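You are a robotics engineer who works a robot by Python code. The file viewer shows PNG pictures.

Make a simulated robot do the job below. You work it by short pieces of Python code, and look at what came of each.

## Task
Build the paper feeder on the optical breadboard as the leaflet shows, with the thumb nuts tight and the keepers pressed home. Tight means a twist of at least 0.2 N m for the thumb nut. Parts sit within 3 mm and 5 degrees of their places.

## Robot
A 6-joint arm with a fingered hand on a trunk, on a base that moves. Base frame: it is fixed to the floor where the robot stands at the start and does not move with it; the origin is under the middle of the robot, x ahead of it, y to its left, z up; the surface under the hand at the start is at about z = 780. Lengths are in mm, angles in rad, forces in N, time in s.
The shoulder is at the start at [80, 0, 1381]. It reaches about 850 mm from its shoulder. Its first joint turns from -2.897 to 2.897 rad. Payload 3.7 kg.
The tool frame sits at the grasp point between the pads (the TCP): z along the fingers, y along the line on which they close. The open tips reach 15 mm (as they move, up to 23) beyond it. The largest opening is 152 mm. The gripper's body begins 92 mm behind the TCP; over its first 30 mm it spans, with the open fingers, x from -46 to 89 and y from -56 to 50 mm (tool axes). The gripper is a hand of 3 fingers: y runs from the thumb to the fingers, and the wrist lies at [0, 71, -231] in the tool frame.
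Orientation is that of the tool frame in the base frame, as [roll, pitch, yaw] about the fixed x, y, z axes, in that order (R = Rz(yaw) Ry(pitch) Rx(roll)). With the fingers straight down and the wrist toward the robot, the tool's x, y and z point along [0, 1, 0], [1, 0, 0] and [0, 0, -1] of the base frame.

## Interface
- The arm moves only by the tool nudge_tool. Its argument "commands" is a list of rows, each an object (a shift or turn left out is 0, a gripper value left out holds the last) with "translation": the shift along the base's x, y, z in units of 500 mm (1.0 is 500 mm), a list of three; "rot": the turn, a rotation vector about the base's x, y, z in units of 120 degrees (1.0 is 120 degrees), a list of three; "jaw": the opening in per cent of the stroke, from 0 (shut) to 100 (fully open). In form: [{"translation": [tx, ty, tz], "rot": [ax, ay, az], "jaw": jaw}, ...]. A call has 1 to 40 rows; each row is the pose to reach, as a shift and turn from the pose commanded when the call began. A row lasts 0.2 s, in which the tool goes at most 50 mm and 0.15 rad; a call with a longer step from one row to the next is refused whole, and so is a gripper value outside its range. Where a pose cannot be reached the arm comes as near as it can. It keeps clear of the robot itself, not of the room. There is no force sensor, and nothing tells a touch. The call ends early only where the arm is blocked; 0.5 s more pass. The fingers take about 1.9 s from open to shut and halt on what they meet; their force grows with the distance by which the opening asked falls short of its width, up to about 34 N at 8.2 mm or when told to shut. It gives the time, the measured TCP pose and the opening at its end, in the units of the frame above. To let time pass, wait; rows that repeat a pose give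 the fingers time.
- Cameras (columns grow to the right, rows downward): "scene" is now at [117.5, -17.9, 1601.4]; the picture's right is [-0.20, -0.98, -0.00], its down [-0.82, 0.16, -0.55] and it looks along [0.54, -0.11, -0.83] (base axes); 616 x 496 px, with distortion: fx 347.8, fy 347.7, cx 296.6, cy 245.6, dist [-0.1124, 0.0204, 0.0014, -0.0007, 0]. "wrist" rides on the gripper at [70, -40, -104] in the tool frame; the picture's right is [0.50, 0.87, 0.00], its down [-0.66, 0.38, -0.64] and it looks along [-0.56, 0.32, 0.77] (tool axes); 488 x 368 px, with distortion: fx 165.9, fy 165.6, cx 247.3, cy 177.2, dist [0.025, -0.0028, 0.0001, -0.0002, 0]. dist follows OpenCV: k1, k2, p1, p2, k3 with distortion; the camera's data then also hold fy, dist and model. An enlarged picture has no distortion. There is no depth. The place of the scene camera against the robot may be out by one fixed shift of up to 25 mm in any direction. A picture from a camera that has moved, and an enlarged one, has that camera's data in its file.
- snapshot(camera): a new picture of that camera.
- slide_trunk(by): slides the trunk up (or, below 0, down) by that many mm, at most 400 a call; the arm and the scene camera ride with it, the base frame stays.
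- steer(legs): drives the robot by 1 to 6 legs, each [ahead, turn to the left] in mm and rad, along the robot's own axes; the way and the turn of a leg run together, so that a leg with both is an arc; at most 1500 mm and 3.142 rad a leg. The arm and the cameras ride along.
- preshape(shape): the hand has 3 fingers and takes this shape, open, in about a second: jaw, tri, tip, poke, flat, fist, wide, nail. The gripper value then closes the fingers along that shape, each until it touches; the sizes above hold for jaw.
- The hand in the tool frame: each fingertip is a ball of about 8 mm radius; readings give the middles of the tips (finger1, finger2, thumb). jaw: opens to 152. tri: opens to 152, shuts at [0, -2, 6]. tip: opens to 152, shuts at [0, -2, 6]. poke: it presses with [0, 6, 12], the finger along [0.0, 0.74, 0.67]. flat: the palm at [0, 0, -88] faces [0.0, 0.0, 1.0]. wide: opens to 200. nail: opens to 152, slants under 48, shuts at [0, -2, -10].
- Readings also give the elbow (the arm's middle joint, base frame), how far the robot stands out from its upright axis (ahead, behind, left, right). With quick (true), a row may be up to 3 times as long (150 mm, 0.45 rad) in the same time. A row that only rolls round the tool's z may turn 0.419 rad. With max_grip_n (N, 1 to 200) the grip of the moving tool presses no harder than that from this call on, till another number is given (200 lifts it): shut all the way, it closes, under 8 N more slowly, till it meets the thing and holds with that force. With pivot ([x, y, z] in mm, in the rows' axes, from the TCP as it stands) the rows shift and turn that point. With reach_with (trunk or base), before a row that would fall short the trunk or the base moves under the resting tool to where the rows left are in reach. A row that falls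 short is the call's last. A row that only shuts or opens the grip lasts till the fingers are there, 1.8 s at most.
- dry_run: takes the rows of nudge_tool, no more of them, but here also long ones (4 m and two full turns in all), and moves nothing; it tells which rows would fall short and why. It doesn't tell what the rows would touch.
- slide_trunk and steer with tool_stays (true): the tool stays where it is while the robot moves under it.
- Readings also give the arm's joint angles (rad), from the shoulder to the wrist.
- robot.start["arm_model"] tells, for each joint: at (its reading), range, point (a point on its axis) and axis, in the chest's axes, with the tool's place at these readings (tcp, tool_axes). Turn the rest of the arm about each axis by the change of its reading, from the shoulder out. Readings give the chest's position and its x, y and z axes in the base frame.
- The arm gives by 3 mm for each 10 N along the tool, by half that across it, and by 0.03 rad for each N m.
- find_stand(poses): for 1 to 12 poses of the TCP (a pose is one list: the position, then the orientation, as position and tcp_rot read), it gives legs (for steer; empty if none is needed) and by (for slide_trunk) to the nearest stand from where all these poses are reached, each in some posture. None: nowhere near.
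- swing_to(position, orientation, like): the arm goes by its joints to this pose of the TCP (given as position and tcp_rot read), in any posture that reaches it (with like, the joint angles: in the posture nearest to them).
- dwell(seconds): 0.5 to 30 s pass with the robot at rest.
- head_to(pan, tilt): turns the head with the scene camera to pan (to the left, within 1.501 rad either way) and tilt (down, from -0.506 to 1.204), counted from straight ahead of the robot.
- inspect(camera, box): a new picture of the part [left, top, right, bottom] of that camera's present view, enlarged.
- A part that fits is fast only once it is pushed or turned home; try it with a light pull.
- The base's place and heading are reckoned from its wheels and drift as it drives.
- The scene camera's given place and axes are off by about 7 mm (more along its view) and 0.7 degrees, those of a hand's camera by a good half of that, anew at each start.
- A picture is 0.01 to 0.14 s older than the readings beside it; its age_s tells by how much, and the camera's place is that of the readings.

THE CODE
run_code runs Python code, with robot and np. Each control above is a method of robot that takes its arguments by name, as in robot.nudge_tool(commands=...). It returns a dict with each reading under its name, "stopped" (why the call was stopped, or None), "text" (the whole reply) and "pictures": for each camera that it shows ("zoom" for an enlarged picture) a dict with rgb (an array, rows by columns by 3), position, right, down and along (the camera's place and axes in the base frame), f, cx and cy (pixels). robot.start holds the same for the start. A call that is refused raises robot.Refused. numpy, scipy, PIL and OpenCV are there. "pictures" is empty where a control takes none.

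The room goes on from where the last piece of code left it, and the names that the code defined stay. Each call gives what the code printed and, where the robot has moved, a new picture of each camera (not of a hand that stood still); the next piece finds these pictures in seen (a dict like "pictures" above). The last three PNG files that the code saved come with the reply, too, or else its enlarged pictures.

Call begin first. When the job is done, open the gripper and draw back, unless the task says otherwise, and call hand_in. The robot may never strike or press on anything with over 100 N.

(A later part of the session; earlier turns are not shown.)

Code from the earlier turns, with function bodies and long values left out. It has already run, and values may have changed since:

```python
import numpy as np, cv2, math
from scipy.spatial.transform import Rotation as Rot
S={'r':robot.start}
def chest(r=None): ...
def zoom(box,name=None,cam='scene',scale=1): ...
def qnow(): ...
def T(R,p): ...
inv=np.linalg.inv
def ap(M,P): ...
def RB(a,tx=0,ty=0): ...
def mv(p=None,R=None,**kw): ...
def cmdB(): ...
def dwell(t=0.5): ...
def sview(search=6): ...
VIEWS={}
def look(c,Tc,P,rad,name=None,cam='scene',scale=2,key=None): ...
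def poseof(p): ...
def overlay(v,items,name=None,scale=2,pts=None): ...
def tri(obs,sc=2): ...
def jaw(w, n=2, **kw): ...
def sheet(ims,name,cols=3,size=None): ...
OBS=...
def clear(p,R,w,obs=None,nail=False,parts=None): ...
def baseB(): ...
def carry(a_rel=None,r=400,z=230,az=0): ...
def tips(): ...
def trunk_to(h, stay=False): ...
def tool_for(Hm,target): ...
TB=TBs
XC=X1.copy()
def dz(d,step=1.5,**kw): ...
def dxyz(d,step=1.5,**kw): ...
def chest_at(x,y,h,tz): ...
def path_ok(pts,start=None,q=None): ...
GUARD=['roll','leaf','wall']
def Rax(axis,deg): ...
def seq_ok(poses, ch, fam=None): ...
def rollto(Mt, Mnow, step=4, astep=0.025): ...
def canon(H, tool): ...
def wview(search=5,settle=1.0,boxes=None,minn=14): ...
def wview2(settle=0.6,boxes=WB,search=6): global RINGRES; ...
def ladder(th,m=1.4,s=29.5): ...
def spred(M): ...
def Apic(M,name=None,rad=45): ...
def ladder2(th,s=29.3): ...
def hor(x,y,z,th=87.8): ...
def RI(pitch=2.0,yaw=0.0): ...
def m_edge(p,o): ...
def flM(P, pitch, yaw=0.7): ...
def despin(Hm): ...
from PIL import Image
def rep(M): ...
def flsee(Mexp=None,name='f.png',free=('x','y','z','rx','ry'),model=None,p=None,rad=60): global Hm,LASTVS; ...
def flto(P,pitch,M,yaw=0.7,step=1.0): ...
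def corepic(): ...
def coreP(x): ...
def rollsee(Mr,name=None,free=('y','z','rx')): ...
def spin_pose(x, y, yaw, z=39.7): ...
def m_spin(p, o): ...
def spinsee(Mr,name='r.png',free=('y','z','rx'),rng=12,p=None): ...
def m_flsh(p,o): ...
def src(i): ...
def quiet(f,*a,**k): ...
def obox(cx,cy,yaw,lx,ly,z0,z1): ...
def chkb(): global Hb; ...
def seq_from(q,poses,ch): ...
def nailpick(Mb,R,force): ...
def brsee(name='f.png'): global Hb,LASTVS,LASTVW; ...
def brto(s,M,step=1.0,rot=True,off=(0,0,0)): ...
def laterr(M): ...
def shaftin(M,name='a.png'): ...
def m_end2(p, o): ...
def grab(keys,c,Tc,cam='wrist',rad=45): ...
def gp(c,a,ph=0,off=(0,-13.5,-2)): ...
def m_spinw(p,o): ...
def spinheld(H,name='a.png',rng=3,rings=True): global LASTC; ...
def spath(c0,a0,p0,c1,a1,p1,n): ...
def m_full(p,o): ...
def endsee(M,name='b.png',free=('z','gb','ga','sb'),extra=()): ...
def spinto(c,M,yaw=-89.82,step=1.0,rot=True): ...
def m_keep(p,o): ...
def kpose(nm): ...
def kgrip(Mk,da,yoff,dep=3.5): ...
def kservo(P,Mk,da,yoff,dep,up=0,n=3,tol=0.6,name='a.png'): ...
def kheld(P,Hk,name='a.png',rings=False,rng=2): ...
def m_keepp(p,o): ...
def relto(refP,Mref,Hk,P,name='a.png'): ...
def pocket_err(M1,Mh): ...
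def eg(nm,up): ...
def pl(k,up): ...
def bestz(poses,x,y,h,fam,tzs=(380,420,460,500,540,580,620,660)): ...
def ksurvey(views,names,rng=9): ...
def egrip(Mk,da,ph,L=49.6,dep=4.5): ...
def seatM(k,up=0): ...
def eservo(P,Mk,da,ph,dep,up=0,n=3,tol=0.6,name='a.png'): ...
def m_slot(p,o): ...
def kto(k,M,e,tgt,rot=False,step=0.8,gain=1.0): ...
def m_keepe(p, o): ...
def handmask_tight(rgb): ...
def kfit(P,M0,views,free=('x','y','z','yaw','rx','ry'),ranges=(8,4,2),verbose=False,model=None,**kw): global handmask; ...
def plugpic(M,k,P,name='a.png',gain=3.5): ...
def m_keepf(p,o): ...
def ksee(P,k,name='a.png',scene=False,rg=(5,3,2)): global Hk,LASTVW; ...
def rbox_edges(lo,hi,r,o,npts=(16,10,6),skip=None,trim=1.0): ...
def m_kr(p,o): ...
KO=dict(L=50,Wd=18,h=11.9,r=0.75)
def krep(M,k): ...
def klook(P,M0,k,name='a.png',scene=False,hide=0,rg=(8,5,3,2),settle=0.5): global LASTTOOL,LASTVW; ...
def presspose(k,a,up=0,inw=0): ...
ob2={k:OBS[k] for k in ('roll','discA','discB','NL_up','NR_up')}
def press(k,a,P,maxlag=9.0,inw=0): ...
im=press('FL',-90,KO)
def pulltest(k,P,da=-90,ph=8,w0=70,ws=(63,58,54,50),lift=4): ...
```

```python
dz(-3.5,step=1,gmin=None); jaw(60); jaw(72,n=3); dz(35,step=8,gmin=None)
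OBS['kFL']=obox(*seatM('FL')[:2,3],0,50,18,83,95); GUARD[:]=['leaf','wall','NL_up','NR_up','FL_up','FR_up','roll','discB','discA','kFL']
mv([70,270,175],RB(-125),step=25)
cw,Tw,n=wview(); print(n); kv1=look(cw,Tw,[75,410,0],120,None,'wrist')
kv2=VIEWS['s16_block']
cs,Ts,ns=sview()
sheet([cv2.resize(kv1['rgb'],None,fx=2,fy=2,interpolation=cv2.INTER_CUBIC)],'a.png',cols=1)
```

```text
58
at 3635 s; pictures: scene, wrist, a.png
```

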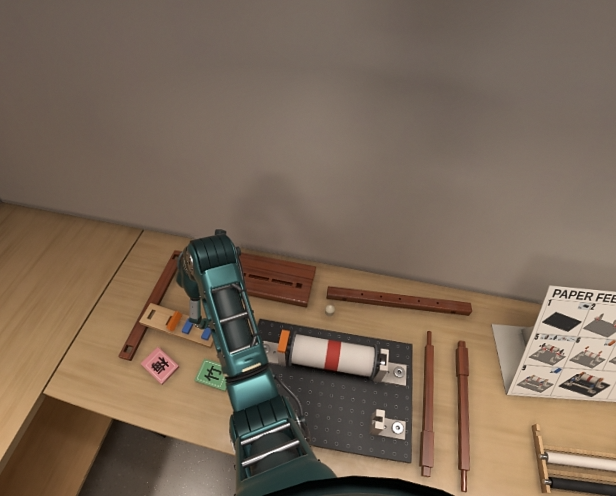

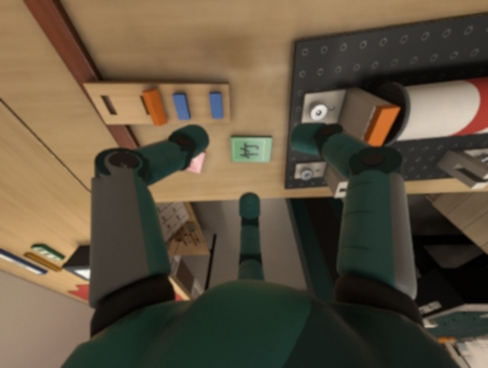

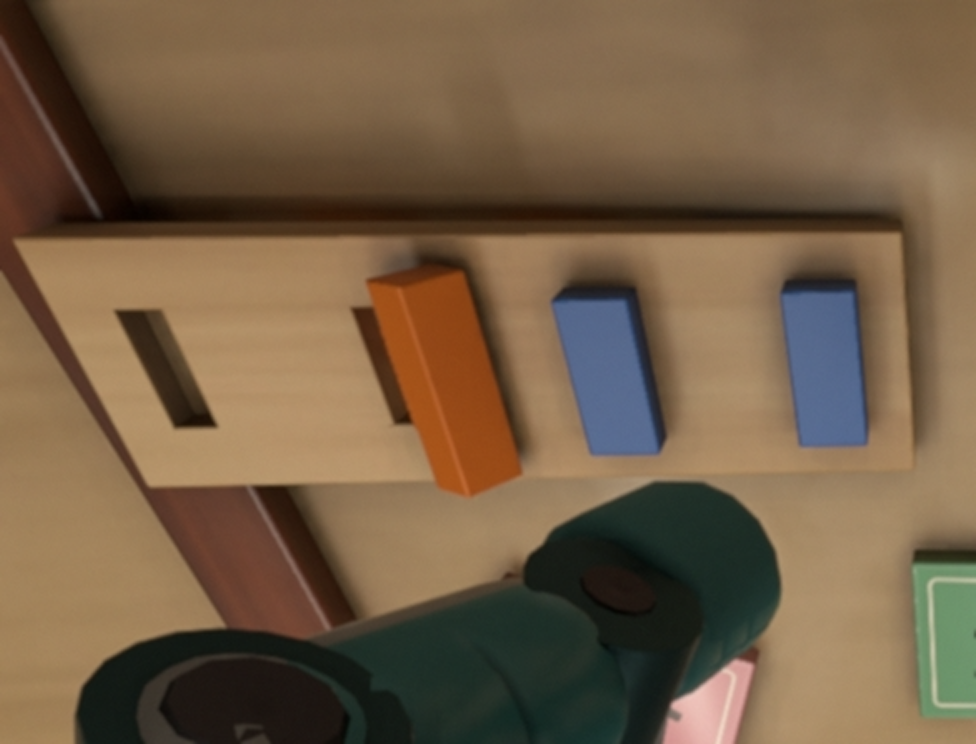

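```python
PP={k:tri(v)[0] for k,v in dict(rf=[(kv2,(596,332)),(kv1,(403,287))],rn=[(kv2,(518,485)),(kv1,(469,497))],sf=[(kv2,(570,335)),(kv1,(368,281))],sn=[(kv2,(482,485)),(kv1,(440,490))],tf=[(kv2,(636,368)),(kv1,(463,268))],tn=[(kv2,(548,517)),(kv1,(521,474))],
  bfl=[(kv2,(338,258)),(kv1,(13,240))],bnl=[(kv2,(226,435)),(kv1,(149,486))],bfr=[(kv2,(979,461)),(kv1,(901,233))],bnr=[(kv2,(893,654)),(kv1,(914,469))]).items()}
for k,v in PP.items(): print(k,v.round(1))
xk=PP['rf']-PP['rn']+PP['tf']-PP['tn']; xk/=np.linalg.norm(xk); yk=PP['rf']+PP['rn']-PP['tf']-PP['tn']; print(np.linalg.norm(yk)/2); yk-=xk*(xk@yk); yk/=np.linalg.norm(yk)
Mo2=T(np.c_[xk,yk,np.cross(xk,yk)],(PP['rf']+PP['rn']+PP['tf']+PP['tn'])/4)
q=kfit(KO,Mo2,[kv1,kv2],model=m_kr,ranges=(5,3,2),verbose=True); Mo2=poseof(q); print(Mo2,Rot.from_matrix(Mo2[:3,:3]).as_euler('xyz',degrees=True))
def m_box(p,o): return m_kr(p,o)
xb=PP['bfl']-PP['bnl']+PP['bfr']-PP['bnr']; xb/=np.linalg.norm(xb); yb=PP['bfl']+PP['bnl']-PP['bfr']-PP['bnr']; yb-=xb*(xb@yb); yb/=np.linalg.norm(yb)
Mblk=T(np.c_[xb,yb,np.cross(xb,yb)],(PP['bfl']+PP['bnl']+PP['bfr']+PP['bnr'])/4)
BLK=dict(L=60,Wd=205,h=14,r=0.8)
qb=kfit(BLK,Mblk,[kv1,kv2],model=m_kr,free=('x','y','z','yaw','rx','ry','L','Wd','h'),ranges=(5,3,2),verbose=True); Mblk=poseof(qb); print(Mblk[:3,3],Rot.from_matrix(Mblk[:3,:3]).as_euler('xyz',degrees=True))
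sheet([overlay(v,[(m_kr,q),(m_kr,qb)],scale=1.5) for v in (kv2,kv1)],'a.png',cols=2)
```

```text
rf [102.3 407.7  27. ]
rn [ 54.  411.4  28.4]
sf [103.1 418.2  20.5]
sn [ 54.2 422.9  22.4]
tf [101.6 400.6   9.4]
tn [ 52.5 405.8  12. ]
bfl [117.6 499.7  12.6]
bnl [ 58.9 505.9  12.2]
bfr [ 96.9 297.1  -1.8]
bnr [ 37.9 303.   -3.4]
18.161779865595573
fit n [124, 126] med 0.31 x=-0.31(0.03) y=0.12(0.09) z=-0.22(0.10) yaw=2.44(0.26) rx=-4.97(0.58) ry=-2.54(0.24)
[[  0.993   0.038  -0.112  77.349]
 [ -0.118   0.431  -0.895 406.655]
 [  0.014   0.902   0.433  19.27 ]
 [  0.      0.      0.      1.   ]] [64.371 -0.811 -6.756]
fit n [125, 125] med 0.16 x=0.08(0.04) y=0.56(0.11) z=-0.45(0.17) yaw=-0.13(0.04) rx=-0.02(0.12) ry=0.83(0.26) L=59.90(0.10) Wd=205.28(0.24) h=14.78(0.24)
[ 78.004 402.019   4.506] [ 4.184 -0.133 -5.922]
at 3635 s; pictures: a.png
```

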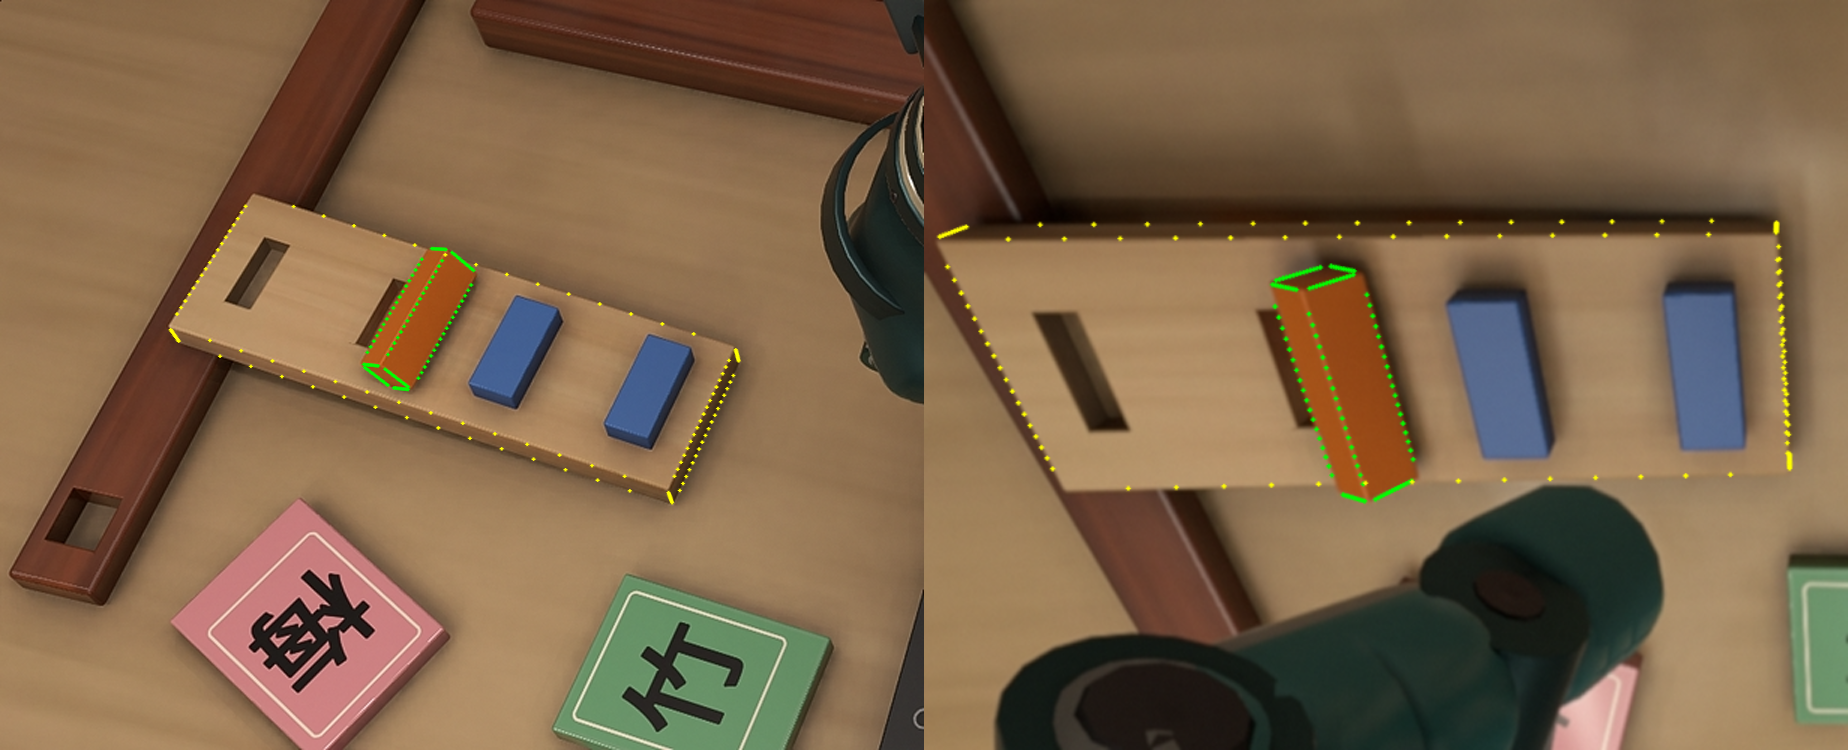

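```python
r=robot.snapshot(camera='scene'); r2=robot.snapshot(camera='wrist')
from PIL import Image
Image.fromarray(cv2.resize(r['pictures']['scene']['rgb'],None,fx=2,fy=2,interpolation=cv2.INTER_CUBIC)).save('a.png')
Image.fromarray(cv2.resize(r2['pictures']['wrist']['rgb'],None,fx=3,fy=3,interpolation=cv2.INTER_CUBIC)).save('b.png')
print(r['text'])
```

```text
taken
at 3635 s; pictures: a.png, b.png
```

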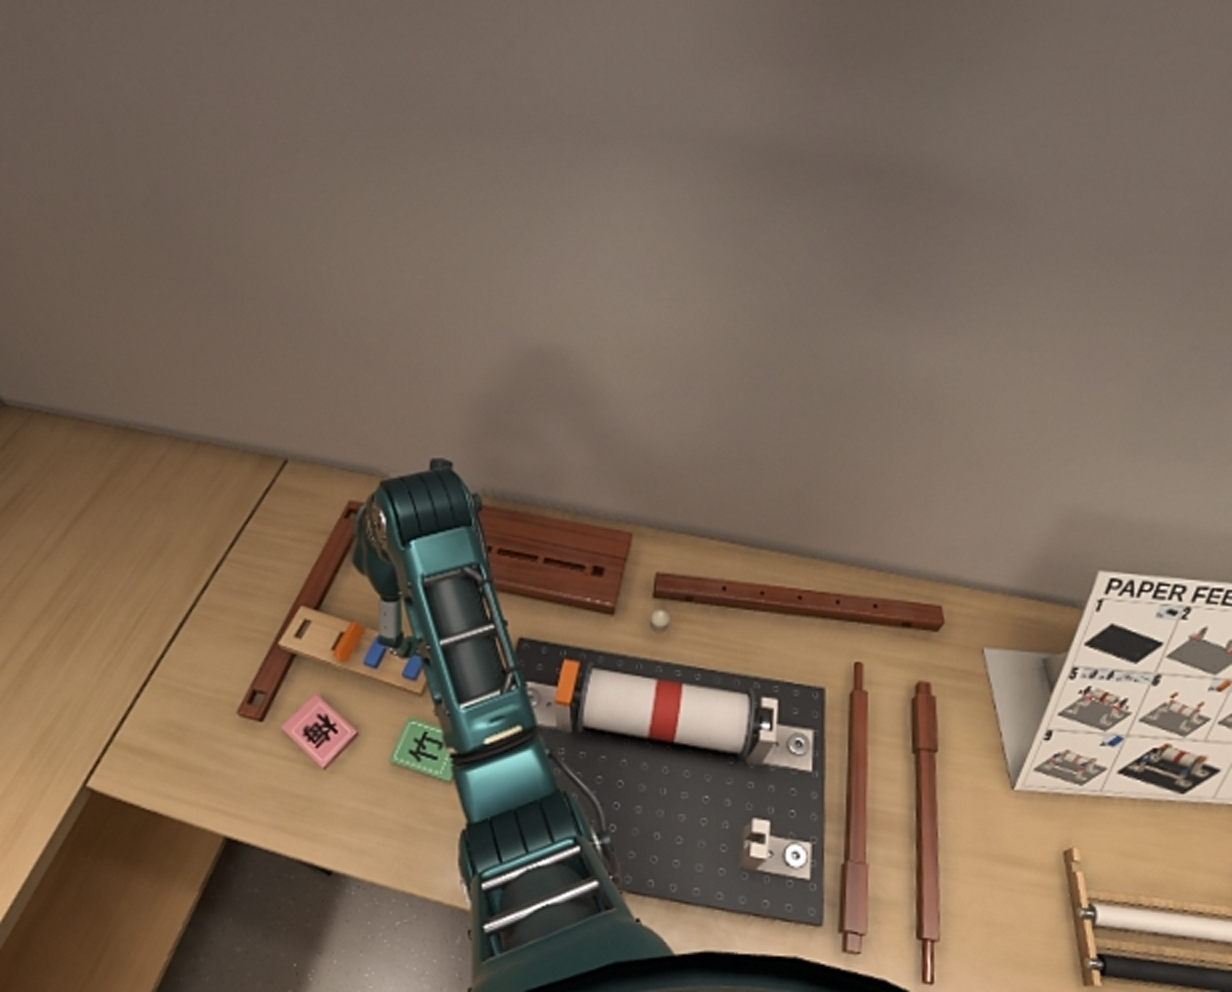

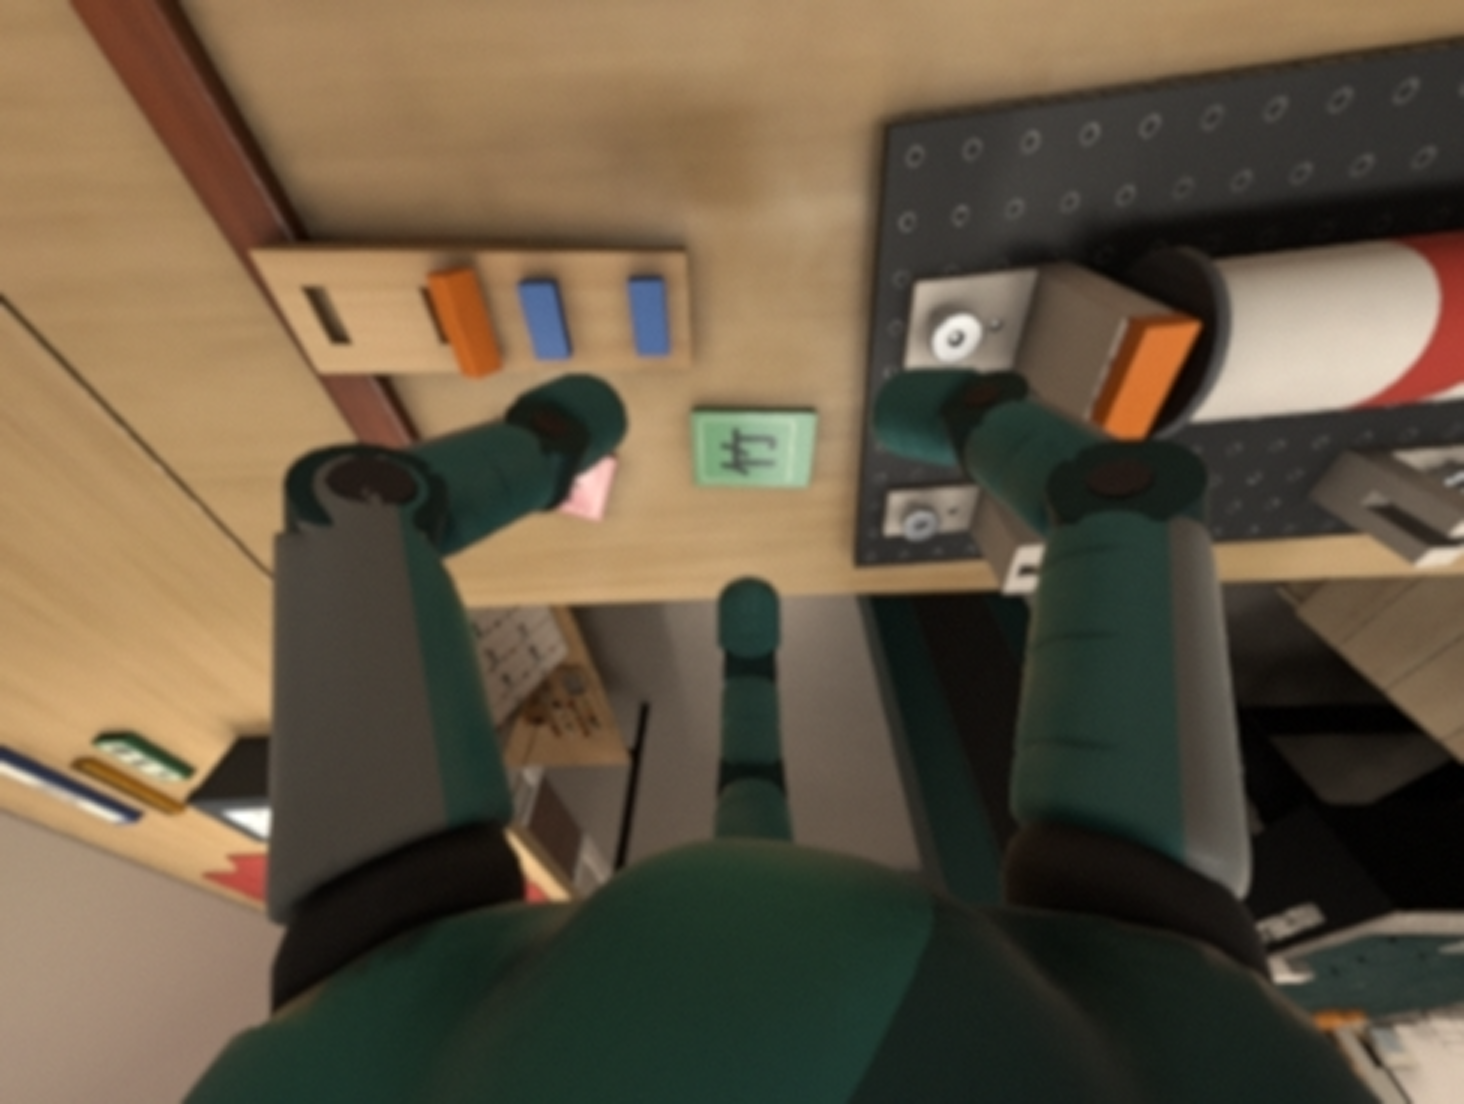

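```python
OBS['kblock']=('b',Mblk.copy(),(-30,-102.5,-15),(30,102.5,0))
for k_ in ('ko1','ko2'): OBS.pop(k_,None)
Mb1=Mblk@T(np.eye(3),[0,-27.5,12]); Mb2=Mblk@T(np.eye(3),[0,-82.5,12])
OBS['kb1']=('b',Mb1,(-19,-9,-12),(19,9,0)); OBS['kb2']=('b',Mb2,(-19,-9,-12),(19,9,0))
OBS['green']=obox(-20,278,0,62,78,-18,-6); OBS['pink']=obox(-42,418,0,90,110,-18,-6)
print(Mb1[:3,3],Mb2[:3,3], ap(inv(Mblk),Mo2[:3,3]), ap(inv(Mblk)@Mo2,np.array([[0,-9,-12],[0,-4.85,-20],[0,0,-6]])))
for ph in (20,30,40,50,60):
    for w in (72,58):
        p,R=egrip(Mo2,-90,ph,49.6,5.5); c_=clear(p,R,w)
        print(ph,w,p.round(1),{k:v for k,v in c_.items() if v[0]<25})
    b=baseB()
    print('   reach',[(tz,round(seq_ok([(p+[0,0,70],R),(p,R)],chest_at(*b,tz),-1)[0],2)) for tz in (420,460,500,540,580,620,660)])
```

```text
[ 75.062 373.87   14.468] [ 69.412 319.308  10.456] [-1.096  5.61  14.395] [[-0.837 11.544  0.621]
 [-0.71  20.547  0.245]
 [-0.986 10.815 11.412]]
20 72 [ 79.8 426.8  28.3] {'table': (23.7, 0), 'kblock': (3.9, 0), 'kb1': (21.3, 0)}
20 58 [ 79.8 426.8  28.3] {'table': (24.9, 0), 'kblock': (2.7, 0), 'kb1': (20.5, 0)}
   reach [(420, np.float64(0.58)), (460, np.float64(0.66)), (500, np.float64(0.61)), (540, np.float64(0.48)), (580, np.float64(0.3)), (620, -1), (660, -1)]
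30 72 [ 79.5 424.6  30.8] {'table': (23.1, 0), 'kblock': (3.4, 0), 'kb1': (20.2, 0)}
30 58 [ 79.5 424.6  30.8] {'table': (24.9, 0), 'kblock': (2.7, 0), 'kb1': (18.9, 0)}
   reach [(420, np.float64(0.67)), (460, np.float64(0.73)), (500, np.float64(0.63)), (540, np.float64(0.5)), (580, np.float64(0.31)), (620, -1), (660, -1)]
40 72 [ 79.2 422.   32.9] {'table': (22.7, 0), 'kblock': (3.0, 0), 'kb1': (19.0, 0)}
40 58 [ 79.2 422.   32.9] {'table': (24.9, 0), 'kblock': (2.7, 0), 'kb1': (17.1, 0)}
   reach [(420, np.float64(0.74)), (460, np.float64(0.73)), (500, np.float64(0.61)), (540, np.float64(0.46)), (580, np.float64(0.23)), (620, -1), (660, -1)]
50 72 [ 78.9 419.1  34.5] {'table': (22.3, 0), 'kblock': (2.7, 0), 'kb1': (17.8, 0)}
50 58 [ 78.9 419.1  34.5] {'kblock': (2.7, 0), 'kb1': (15.1, 0)}
   reach [(420, np.float64(0.69)), (460, np.float64(0.68)), (500, np.float64(0.54)), (540, np.float64(0.36)), (580, -1), (620, -1), (660, -1)]
60 72 [ 78.5 416.   35.5] {'table': (22.0, 0), 'FL_up': (11.3, 3), 'kblock': (2.4, 0), 'kb1': (16.8, 0), 'kFL': (10.8, 3)}
60 58 [ 78.5 416.   35.5] {'FL_up': (11.3, 3), 'kblock': (2.8, 0), 'kb1': (13.4, 0), 'kFL': (10.8, 3)}
   reach [(420, np.float64(0.66)), (460, np.float64(0.58)), (500, np.float64(0.41)), (540, np.float64(0.08)), (580, -1), (620, -1), (660, -1)]
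at 3635 s; pictures: none, as the robot has not moved
```

```python
p,R=egrip(Mo2,-90,42,49.6,5.5); Hk=inv(T(R,p))@Mo2; print(Hk.round(2))
b=baseB()
Ms_=seatM('FR'); print(Ms_.round(2))
for Ms2 in (Ms_,Ms_@T(Rax([0,0,1],180),[0,0,0])):
    t=tool_for(Hk,Ms2); print(t[0].round(1),t[1].round(2))
    print({k:v for k,v in clear(t[0],t[1],72).items() if v[0]<30})
    for fam in (1,-1): print(fam,[(tz,round(float(seq_ok([(t[0]+[0,0,70],t[1]),t],chest_at(*b,tz),fam)[0]),2)) for tz in (420,460,500,540,580,620,660)])
```

```text
[[ 1.   -0.01 -0.01 -0.03]
 [-0.01 -0.92  0.38 20.45]
 [-0.01 -0.38 -0.92  0.41]
 [ 0.    0.    0.    1.  ]]
[[   1.      0.01    0.     50.26]
 [  -0.01    1.      0.   -114.35]
 [   0.      0.      1.     94.74]
 [   0.      0.      0.      1.  ]]
[ 50.7 -95.3  87.3] [[ 1.   -0.02 -0.01]
 [-0.02 -0.92 -0.38]
 [-0.01  0.38 -0.92]]
{'roll': (-33.7, 2), 'FR_up': (6.5, 0), 'discA': (15.8, 1)}
1 [(420, -1.0), (460, -1.0), (500, -1.0), (540, -1.0), (580, -1.0), (620, -1.0), (660, -1.0)]
-1 [(420, -1.0), (460, -1.0), (500, -1.0), (540, -1.0), (580, -1.0), (620, -1.0), (660, 0.15)]
[  49.9 -133.4   87.3] [[-1.    0.02  0.01]
 [ 0.02  0.92  0.38]
 [-0.01  0.38 -0.92]]
{'roll': (17.6, 0), 'FR_up': (6.5, 0), 'discA': (9.4, 0)}
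1 [(420, -1.0), (460, -1.0), (500, -1.0), (540, -1.0), (580, -1.0), (620, 0.22), (660, 0.36)]
-1 [(420, -1.0), (460, -1.0), (500, -1.0), (540, -1.0), (580, -1.0), (620, -1.0), (660, -1.0)]
at 3635 s; pictures: none, as the robot has not moved
```

```python
GUARD=['leaf','wall','NL_up','NR_up','FL_up','FR_up','roll','discB','discA','kFL','kblock','kb1','kb2','xbar','table']
mv([72,340,200],RB(-110))
trunk_to(490,stay=True)
p,R=egrip(Mo2,-90,42,49.6,5.5)
print(path_ok([(p+[0,0,130],R),(p+[0,0,60],R)]))
mv(p+[0,0,130],R,jaw=100*74/152); mv(p+[0,0,55],R,step=20)
c,Tc,n=wview2(); print(n,tips())
vw=look(c,Tc,Mo2[:3,3],60,None,'wrist')
q=kfit(KO,Mo2,[vw],model=m_kr,ranges=(10,6,3,2)); print({k:round(q[k],2) for k in ('x','y','z','yaw','rx','ry')})
overlay(dict(vw,rgb=np.clip(vw['rgb']*1.3,0,255).astype(np.uint8)),[(m_kr,q)],'a.png')
```

```text
True
0 w 72.9 r [44.9 44.6 44.5] z [6.4 6.3 5.6]
{'x': -0.02, 'y': 0.57, 'z': 0.65, 'yaw': -1.16, 'rx': -1.63, 'ry': 0.99}
at 3643 s; pictures: scene, wrist, a.png
```

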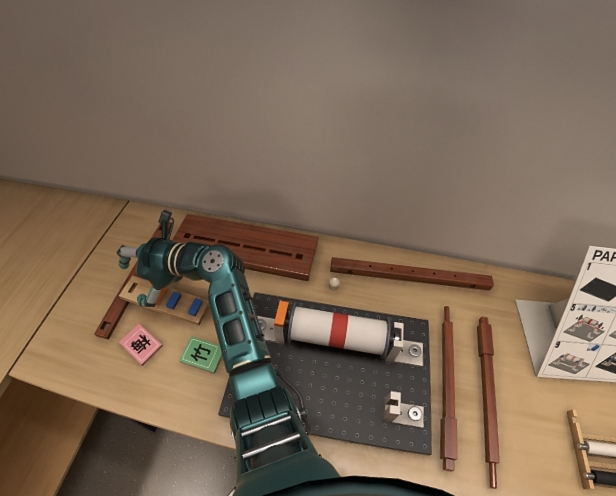

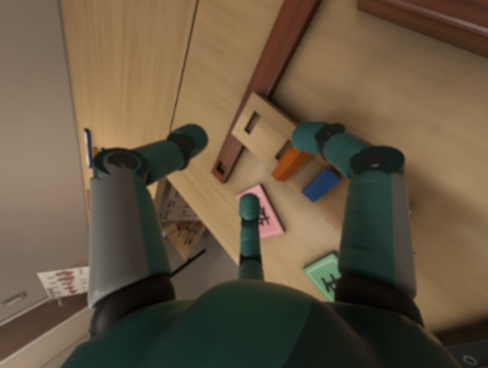

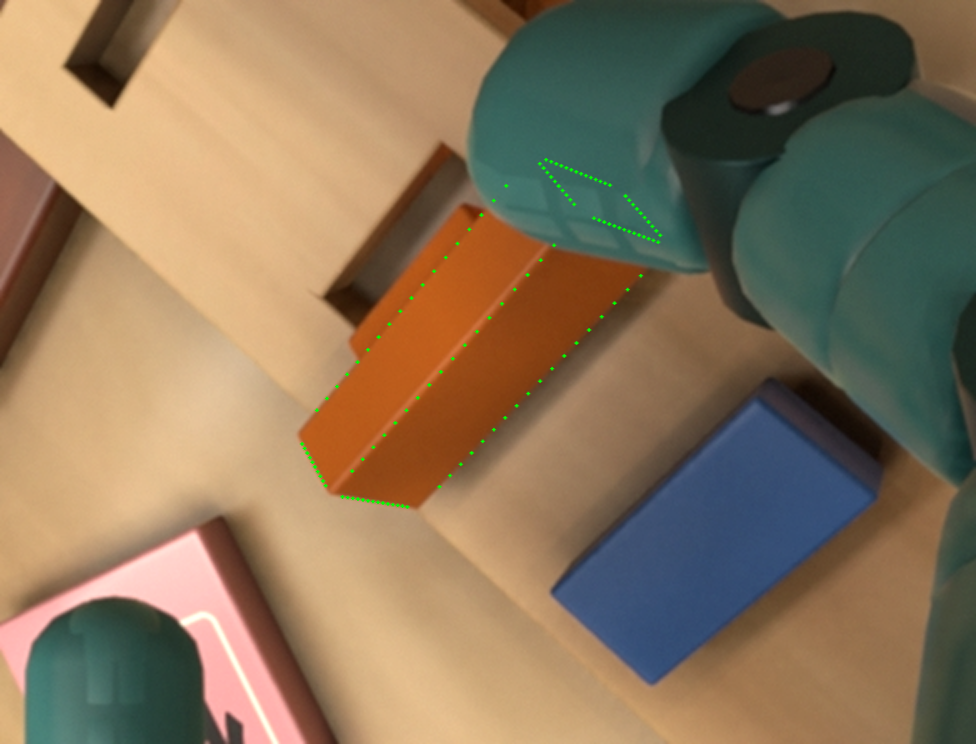

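```python
Mo2b=poseof(q); VW1=vw
p,R=egrip(Mo2b,-90,42,49.6,5.5)
mv(p+[0,0,18],R,step=10,gmin=None)
c,Tc,n=wview2(); print(n,tips())
vw=look(c,Tc,Mo2[:3,3],55,None,'wrist')
q=kfit(KO,Mo2b,[vw],model=m_kr,ranges=(8,5,3,2)); print({k:round(q[k],2) for k in ('x','y','z','yaw','rx','ry')})
q2=kfit(KO,Mo2b,[vw,VW1],model=m_kr,ranges=(8,5,3,2)); print({k:round(q2[k],2) for k in ('x','y','z','yaw','rx','ry')})
overlay(dict(vw,rgb=np.clip(vw['rgb']*1.3,0,255).astype(np.uint8)),[(m_kr,q)],'a.png')
```

```text
0 w 72.9 r [44.9 44.6 44.5] z [6.4 6.3 5.6]
{'x': 0.0, 'y': -0.42, 'z': 0.94, 'yaw': 1.24, 'rx': 0.22, 'ry': -1.13}
{'x': -1.11, 'y': -2.18, 'z': -1.56, 'yaw': -0.49, 'rx': -0.39, 'ry': 0.77}
at 3645 s; pictures: scene, wrist, a.png
```

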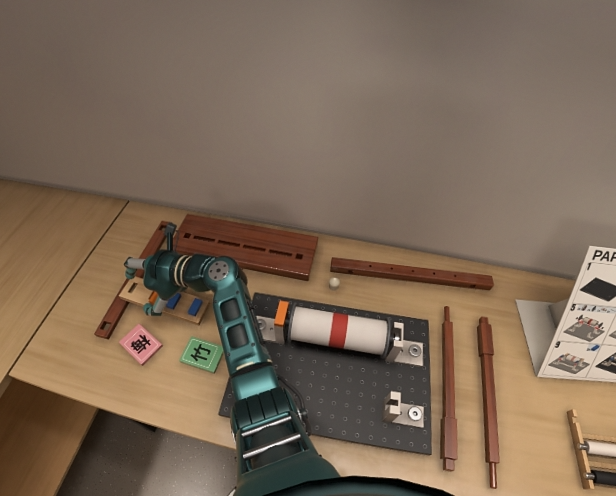

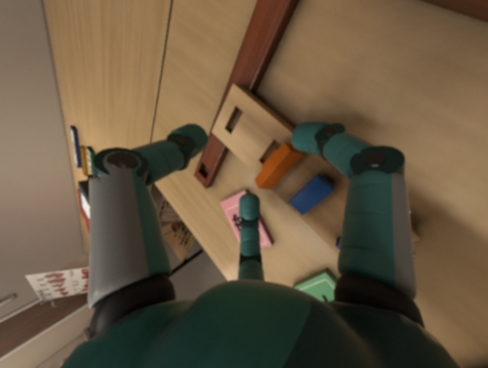

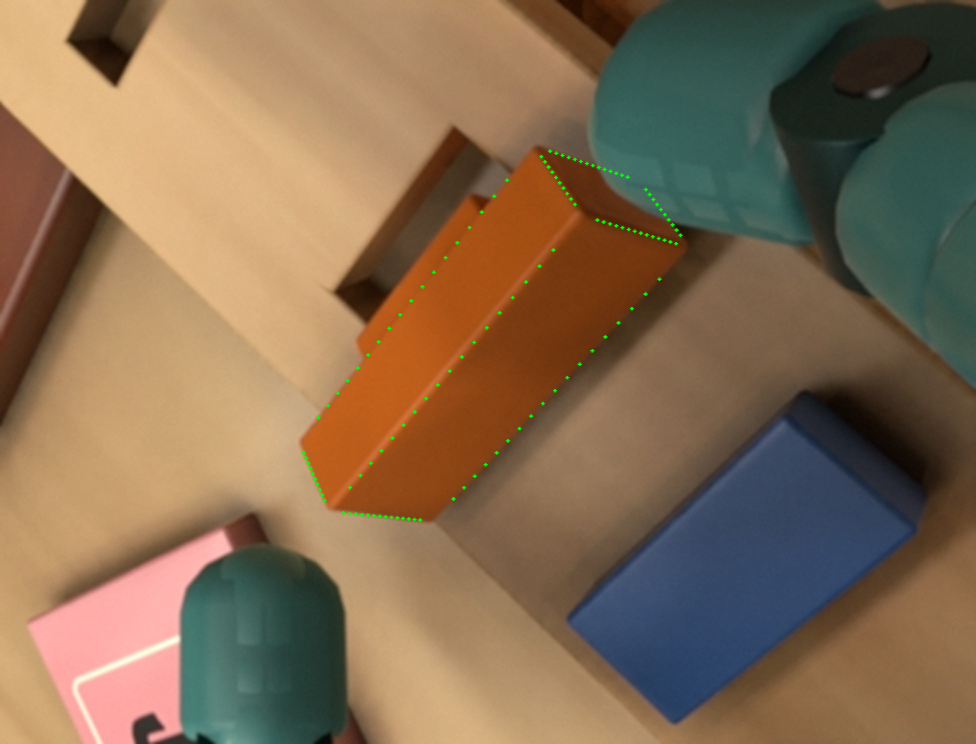

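```python
A,B=poseof(q),poseof(q2); print(Mo2[:3,3],A[:3,3],B[:3,3])
Mo2c=Mo2.copy(); Mo2c[:3,3]=(Mo2[:3,3]+A[:3,3]+B[:3,3])/3
p,R=egrip(Mo2c@T(np.eye(3),[0,0.7,0]),-90,42,49.6,5.5)
mv(p+[0,0,6],R,step=5,gmin=None); mv(p,R,step=3,gmin=None)
c,Tc,n=wview2(); tool=Tc@inv(XC)
vw=look(c,Tc,Mo2[:3,3],55,None,'wrist')
q=kfit(KO,Mo2c,[vw],model=m_kr,ranges=(6,3,2)); print({k:round(q[k],2) for k in ('x','y','z','yaw','rx','ry')})
f=np.array(S['r']['fingertips']); print('tips in keeper frame',ap(inv(poseof(q))@tool,f).round(1),ap(inv(Mo2c)@tool,f).round(1))
overlay(dict(vw,rgb=np.clip(vw['rgb']*1.3,0,255).astype(np.uint8)),[(m_kr,q)],'a.png')
```

```text
[ 77.349 406.655  19.27 ] [ 77.169 405.307  20.116] [ 76.192 406.841  17.426]
{'x': -0.35, 'y': 0.72, 'z': 1.07, 'yaw': -0.33, 'rx': -1.08, 'ry': 0.19}
tips in keeper frame [[ 38.6  -4.1  -5.6]
 [-38.6  -3.3  -5.5]
 [  0.2  59.2 -29.1]] [[ 38.2  -3.8  -4.6]
 [-39.   -2.5  -4.3]
 [  0.1  59.4 -29.1]]
at 3648 s; pictures: scene, wrist, a.png
```

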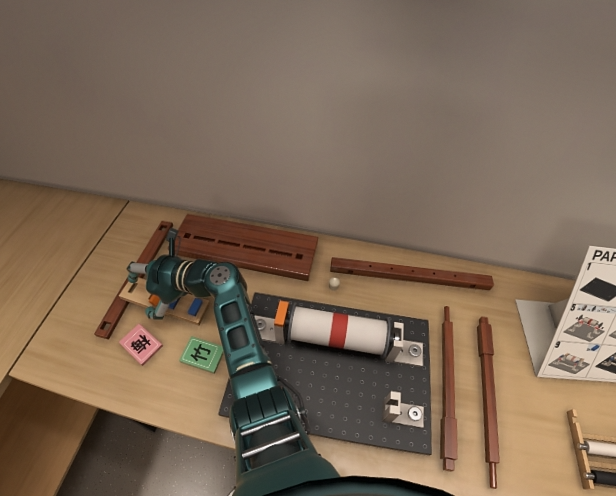

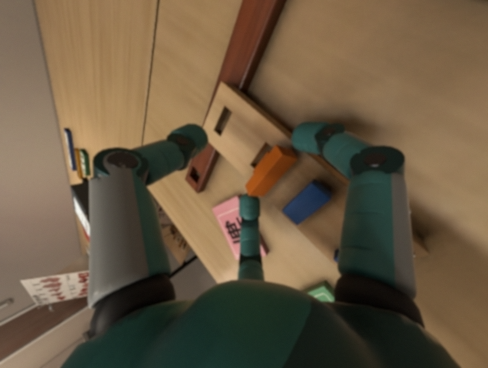

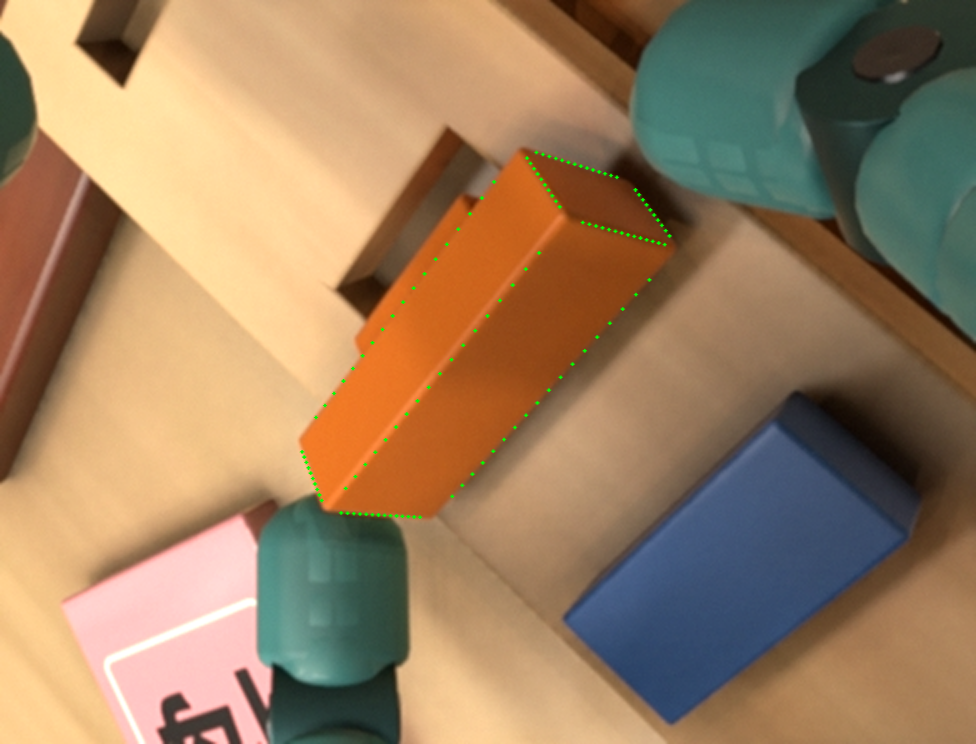

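```python
dxyz(Mo2c[:3,:3]@np.array([0,0.6,0.7]),step=1,gmin=None)
jaw(66,n=3,max_grip_n=8)
for w in (62,58,54,50): jaw(w,n=3); print(tips())
c,Tc,n=wview2(); tool=Tc@inv(XC)
vw=look(c,Tc,Mo2[:3,3],55,None,'wrist')
q=kfit(dict(KO,hide=1),Mo2c,[vw],model=m_kr,ranges=(10,6,3,2)); print({k:round(q[k],2) for k in ('x','y','z','yaw','rx','ry')})
f=np.array(S['r']['fingertips']); print('tips in keeper frame',ap(inv(poseof(q))@tool,f).round(1))
overlay(dict(vw,rgb=np.clip(vw['rgb']*1.3,0,255).astype(np.uint8)),[(m_kr,q)],'a.png'); Hk=inv(tool)@poseof(q); print(Hk.round(2))
```

```text
w 62.1 r [39.4 40.7 38.8] z [5.5 6.  6.5]
w 57.6 r [38.3 37.1 36.5] z [6.1 5.8 6.4]
w 52.9 r [35.8 35.8 29.5] z [6.2 5.9 4.2]
w 50.5 r [36.5 36.2 32.9] z [6.6 7.  6.1]
{'x': 0.33, 'y': 1.43, 'z': -0.27, 'yaw': 0.18, 'rx': -1.11, 'ry': 0.22}
tips in keeper frame [[ 31.   -0.6  -6.6]
 [-30.5   0.   -5.7]
 [  0.5  47.3 -23.1]]
[[ 1.   -0.02 -0.    0.27]
 [-0.02 -0.93  0.36 19.58]
 [-0.01 -0.36 -0.93  1.62]
 [ 0.    0.    0.    1.  ]]
at 3653 s; pictures: scene, wrist, a.png
```

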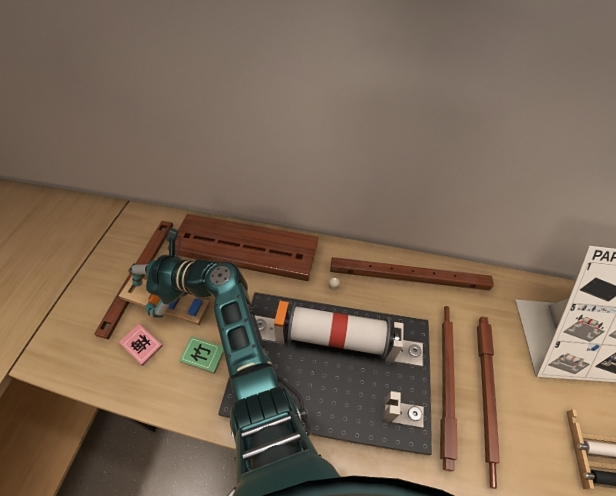

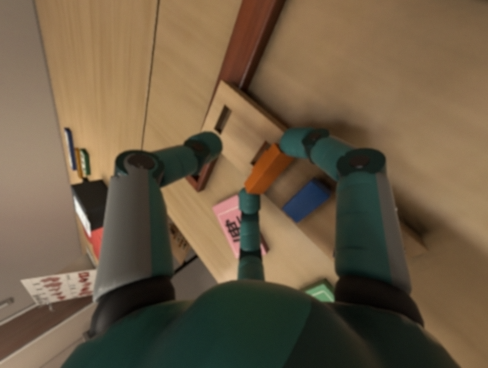

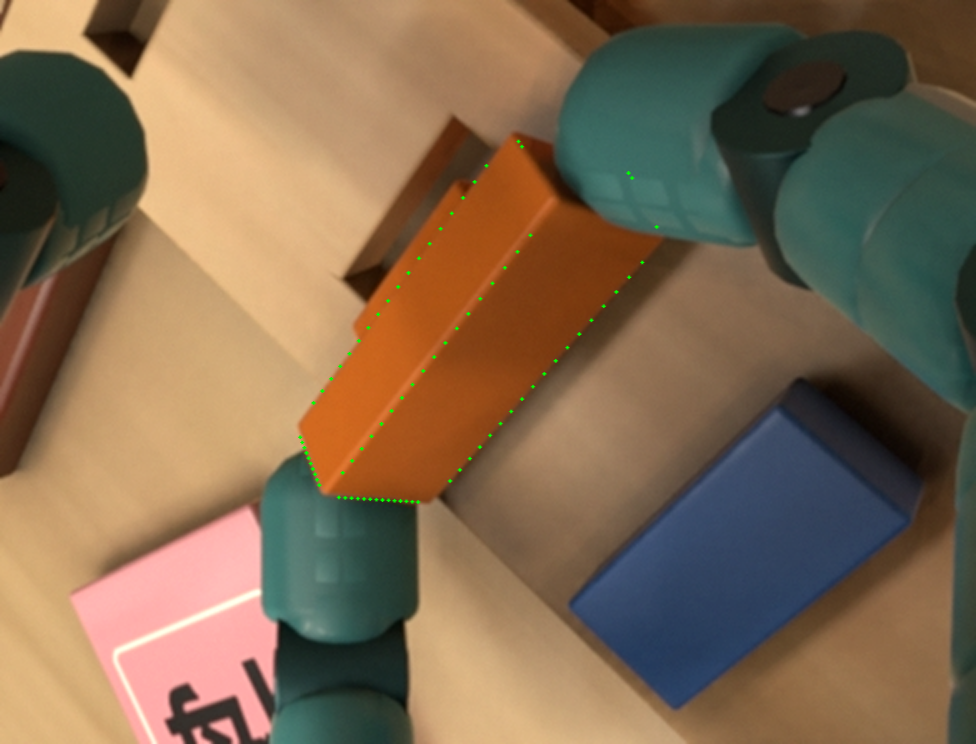

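```python
def kh(P,Hk,name='a.png',hide=1,rg=(8,5,3,2),rad=50,settle=0.5):
    c,Tc,n=wview2(settle=settle); tool=Tc@inv(XC); M0=tool@Hk
    vw=look(c,Tc,ap(M0,[0,0,-8]),rad,None,'wrist')
    q=kfit(dict(P,hide=hide),M0,[vw],model=m_kr,ranges=rg); print('shift',{k:round(float(q[k]),2) for k in ('x','y','z','yaw','rx','ry')},'n',n,tips())
    if name: overlay(dict(vw,rgb=np.clip(vw['rgb']*1.3,0,255).astype(np.uint8)),[(m_kr,q)],name)
    global LASTVW; LASTVW=vw
    return inv(tool)@poseof(q),tool
dz(12,step=2,gmin=None); Hk,tool=kh(KO,Hk)
```

```text
shift {'x': 0.24, 'y': 0.38, 'z': 0.47, 'yaw': -0.73, 'rx': 0.33, 'ry': 0.22} n 0 w 51.0 r [35.6 35.2 32.9] z [5.6 6.5 6.1]
at 3656 s; pictures: scene, wrist, a.png
```

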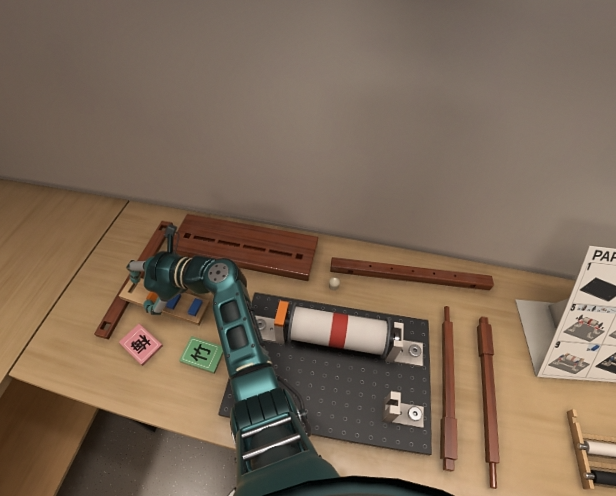

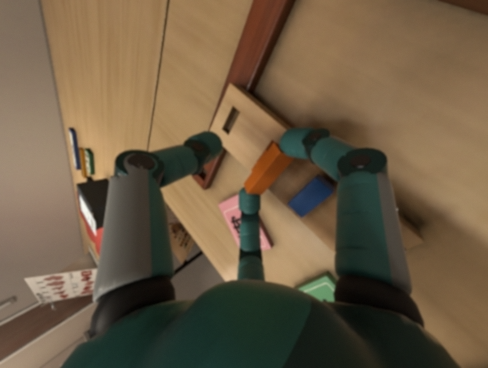

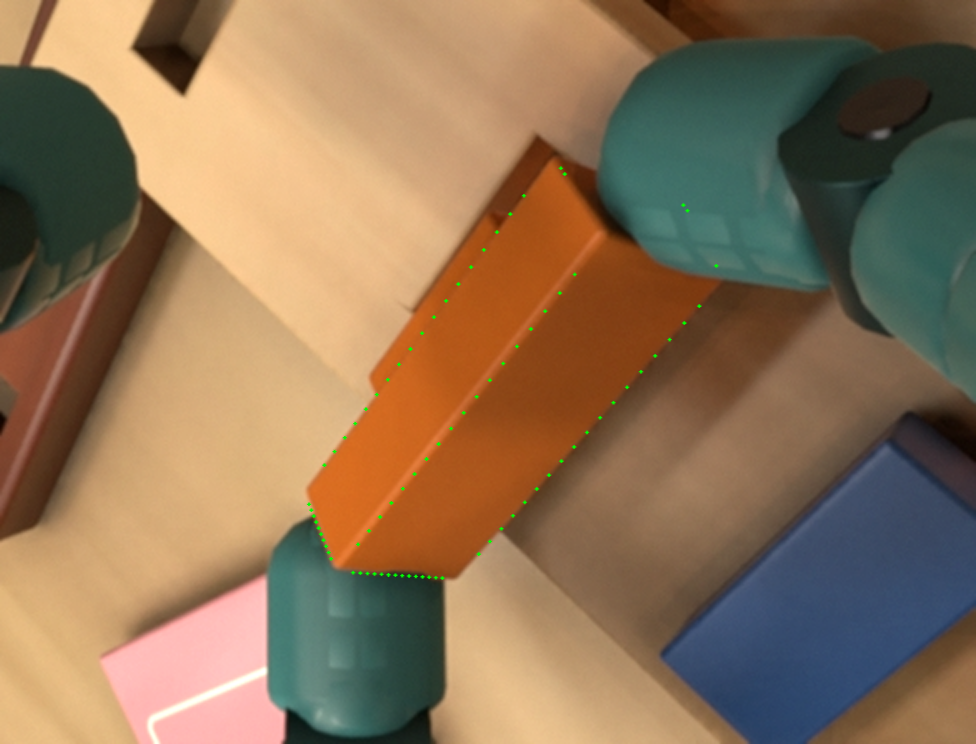

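```python
dz(110,step=15,gmin=None)
cp=carry(-130,430,230,az=35); print(cp[0], path_ok([([50,380,200],RB(-97)@Rax([1,0,0],15)),cp]))
mv([50,380,200],RB(-97)@Rax([1,0,0],15),step=25,astep=0.1); mv(*cp,step=25,astep=0.1)
trunk_to(660,stay=True)
Hk,tool=kh(KO,Hk)
print(cmdB()[0],chest()[0][2]-TB[2,3])
```

```text
check fail at 11 of 16 [ 699.  147. 1016.] s None prev [-0.541  0.556  0.     2.085  0.687 -1.959  2.714] all [array([-0.522,  0.549,  0.   ,  2.137,  0.706, -2.025,  2.733]), array([-0.522,  0.549,  0.   ,  2.137, -2.436,  2.025, -0.409]), array([-0.522,  2.091,  0.   , -1.667,  1.739, -0.633,  0.597]), array([-0.522,  2.091,  0.   , -1.667, -1.402,  0.633, -2.545])]
[-25.254 204.045 230.   ] False
check fail at 4 of 8 [ 697.  143. 1017.] s None prev [-0.541  0.556  0.     2.086  0.688 -1.959  2.714] all [array([-0.516,  0.548,  0.   ,  2.151,  0.712, -2.041,  2.738]), array([-0.516,  0.548,  0.   ,  2.151, -2.43 ,  2.041, -0.404]), array([-0.516,  2.097,  0.   , -1.68 ,  1.735, -0.631,  0.591]), array([-0.516,  2.097,  0.   , -1.68 , -1.406,  0.631, -2.55 ])]
Traceback (most recent call last):
  File "code314", line 4, in <module>
    mv([50,380,200],RB(-97)@Rax([1,0,0],15),step=25,astep=0.1); mv(*cp,step=25,astep=0.1)
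                                                                ~~^^^^^^^^^^^^^^^^^^^^^^^
  File "code18", line 9, in mv
    return move(None if p is None else ap(TB,p),None if R is None else TB[:3,:3]@R,**kw)
  File "code106", line 21, in move
    if chk and not check(ps): raise RuntimeError('unreachable')
                              ^^^^^^^^^^^^^^^^^^^^^^^^^^^^^^^^^
RuntimeError: unreachable
at 3659 s; pictures: scene, wrist
```

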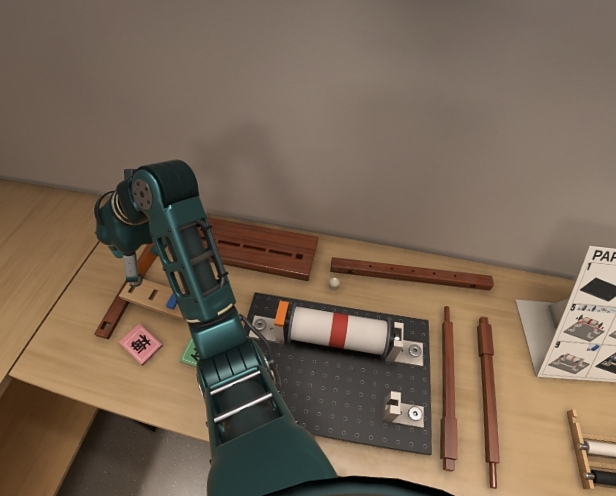

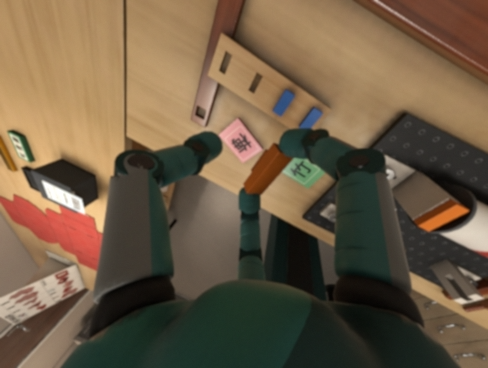

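```python
trunk_to(660,stay=True)
print(path_ok([cp]))
mv(*cp,step=25,astep=0.1)
Hk,tool=kh(KO,Hk)
print(cmdB()[0],chest()[0][2]-TB[2,3])
```

```text
True
shift {'x': -0.41, 'y': -0.24, 'z': -1.15, 'yaw': -2.29, 'rx': -3.09, 'ry': 2.09} n 67 w 50.5 r [34.1 34.4 32.9] z [6.3 5.3 6.1]
[-25.254 204.045 230.   ] 659.4594655089769
at 3666 s; pictures: scene, wrist, a.png
```

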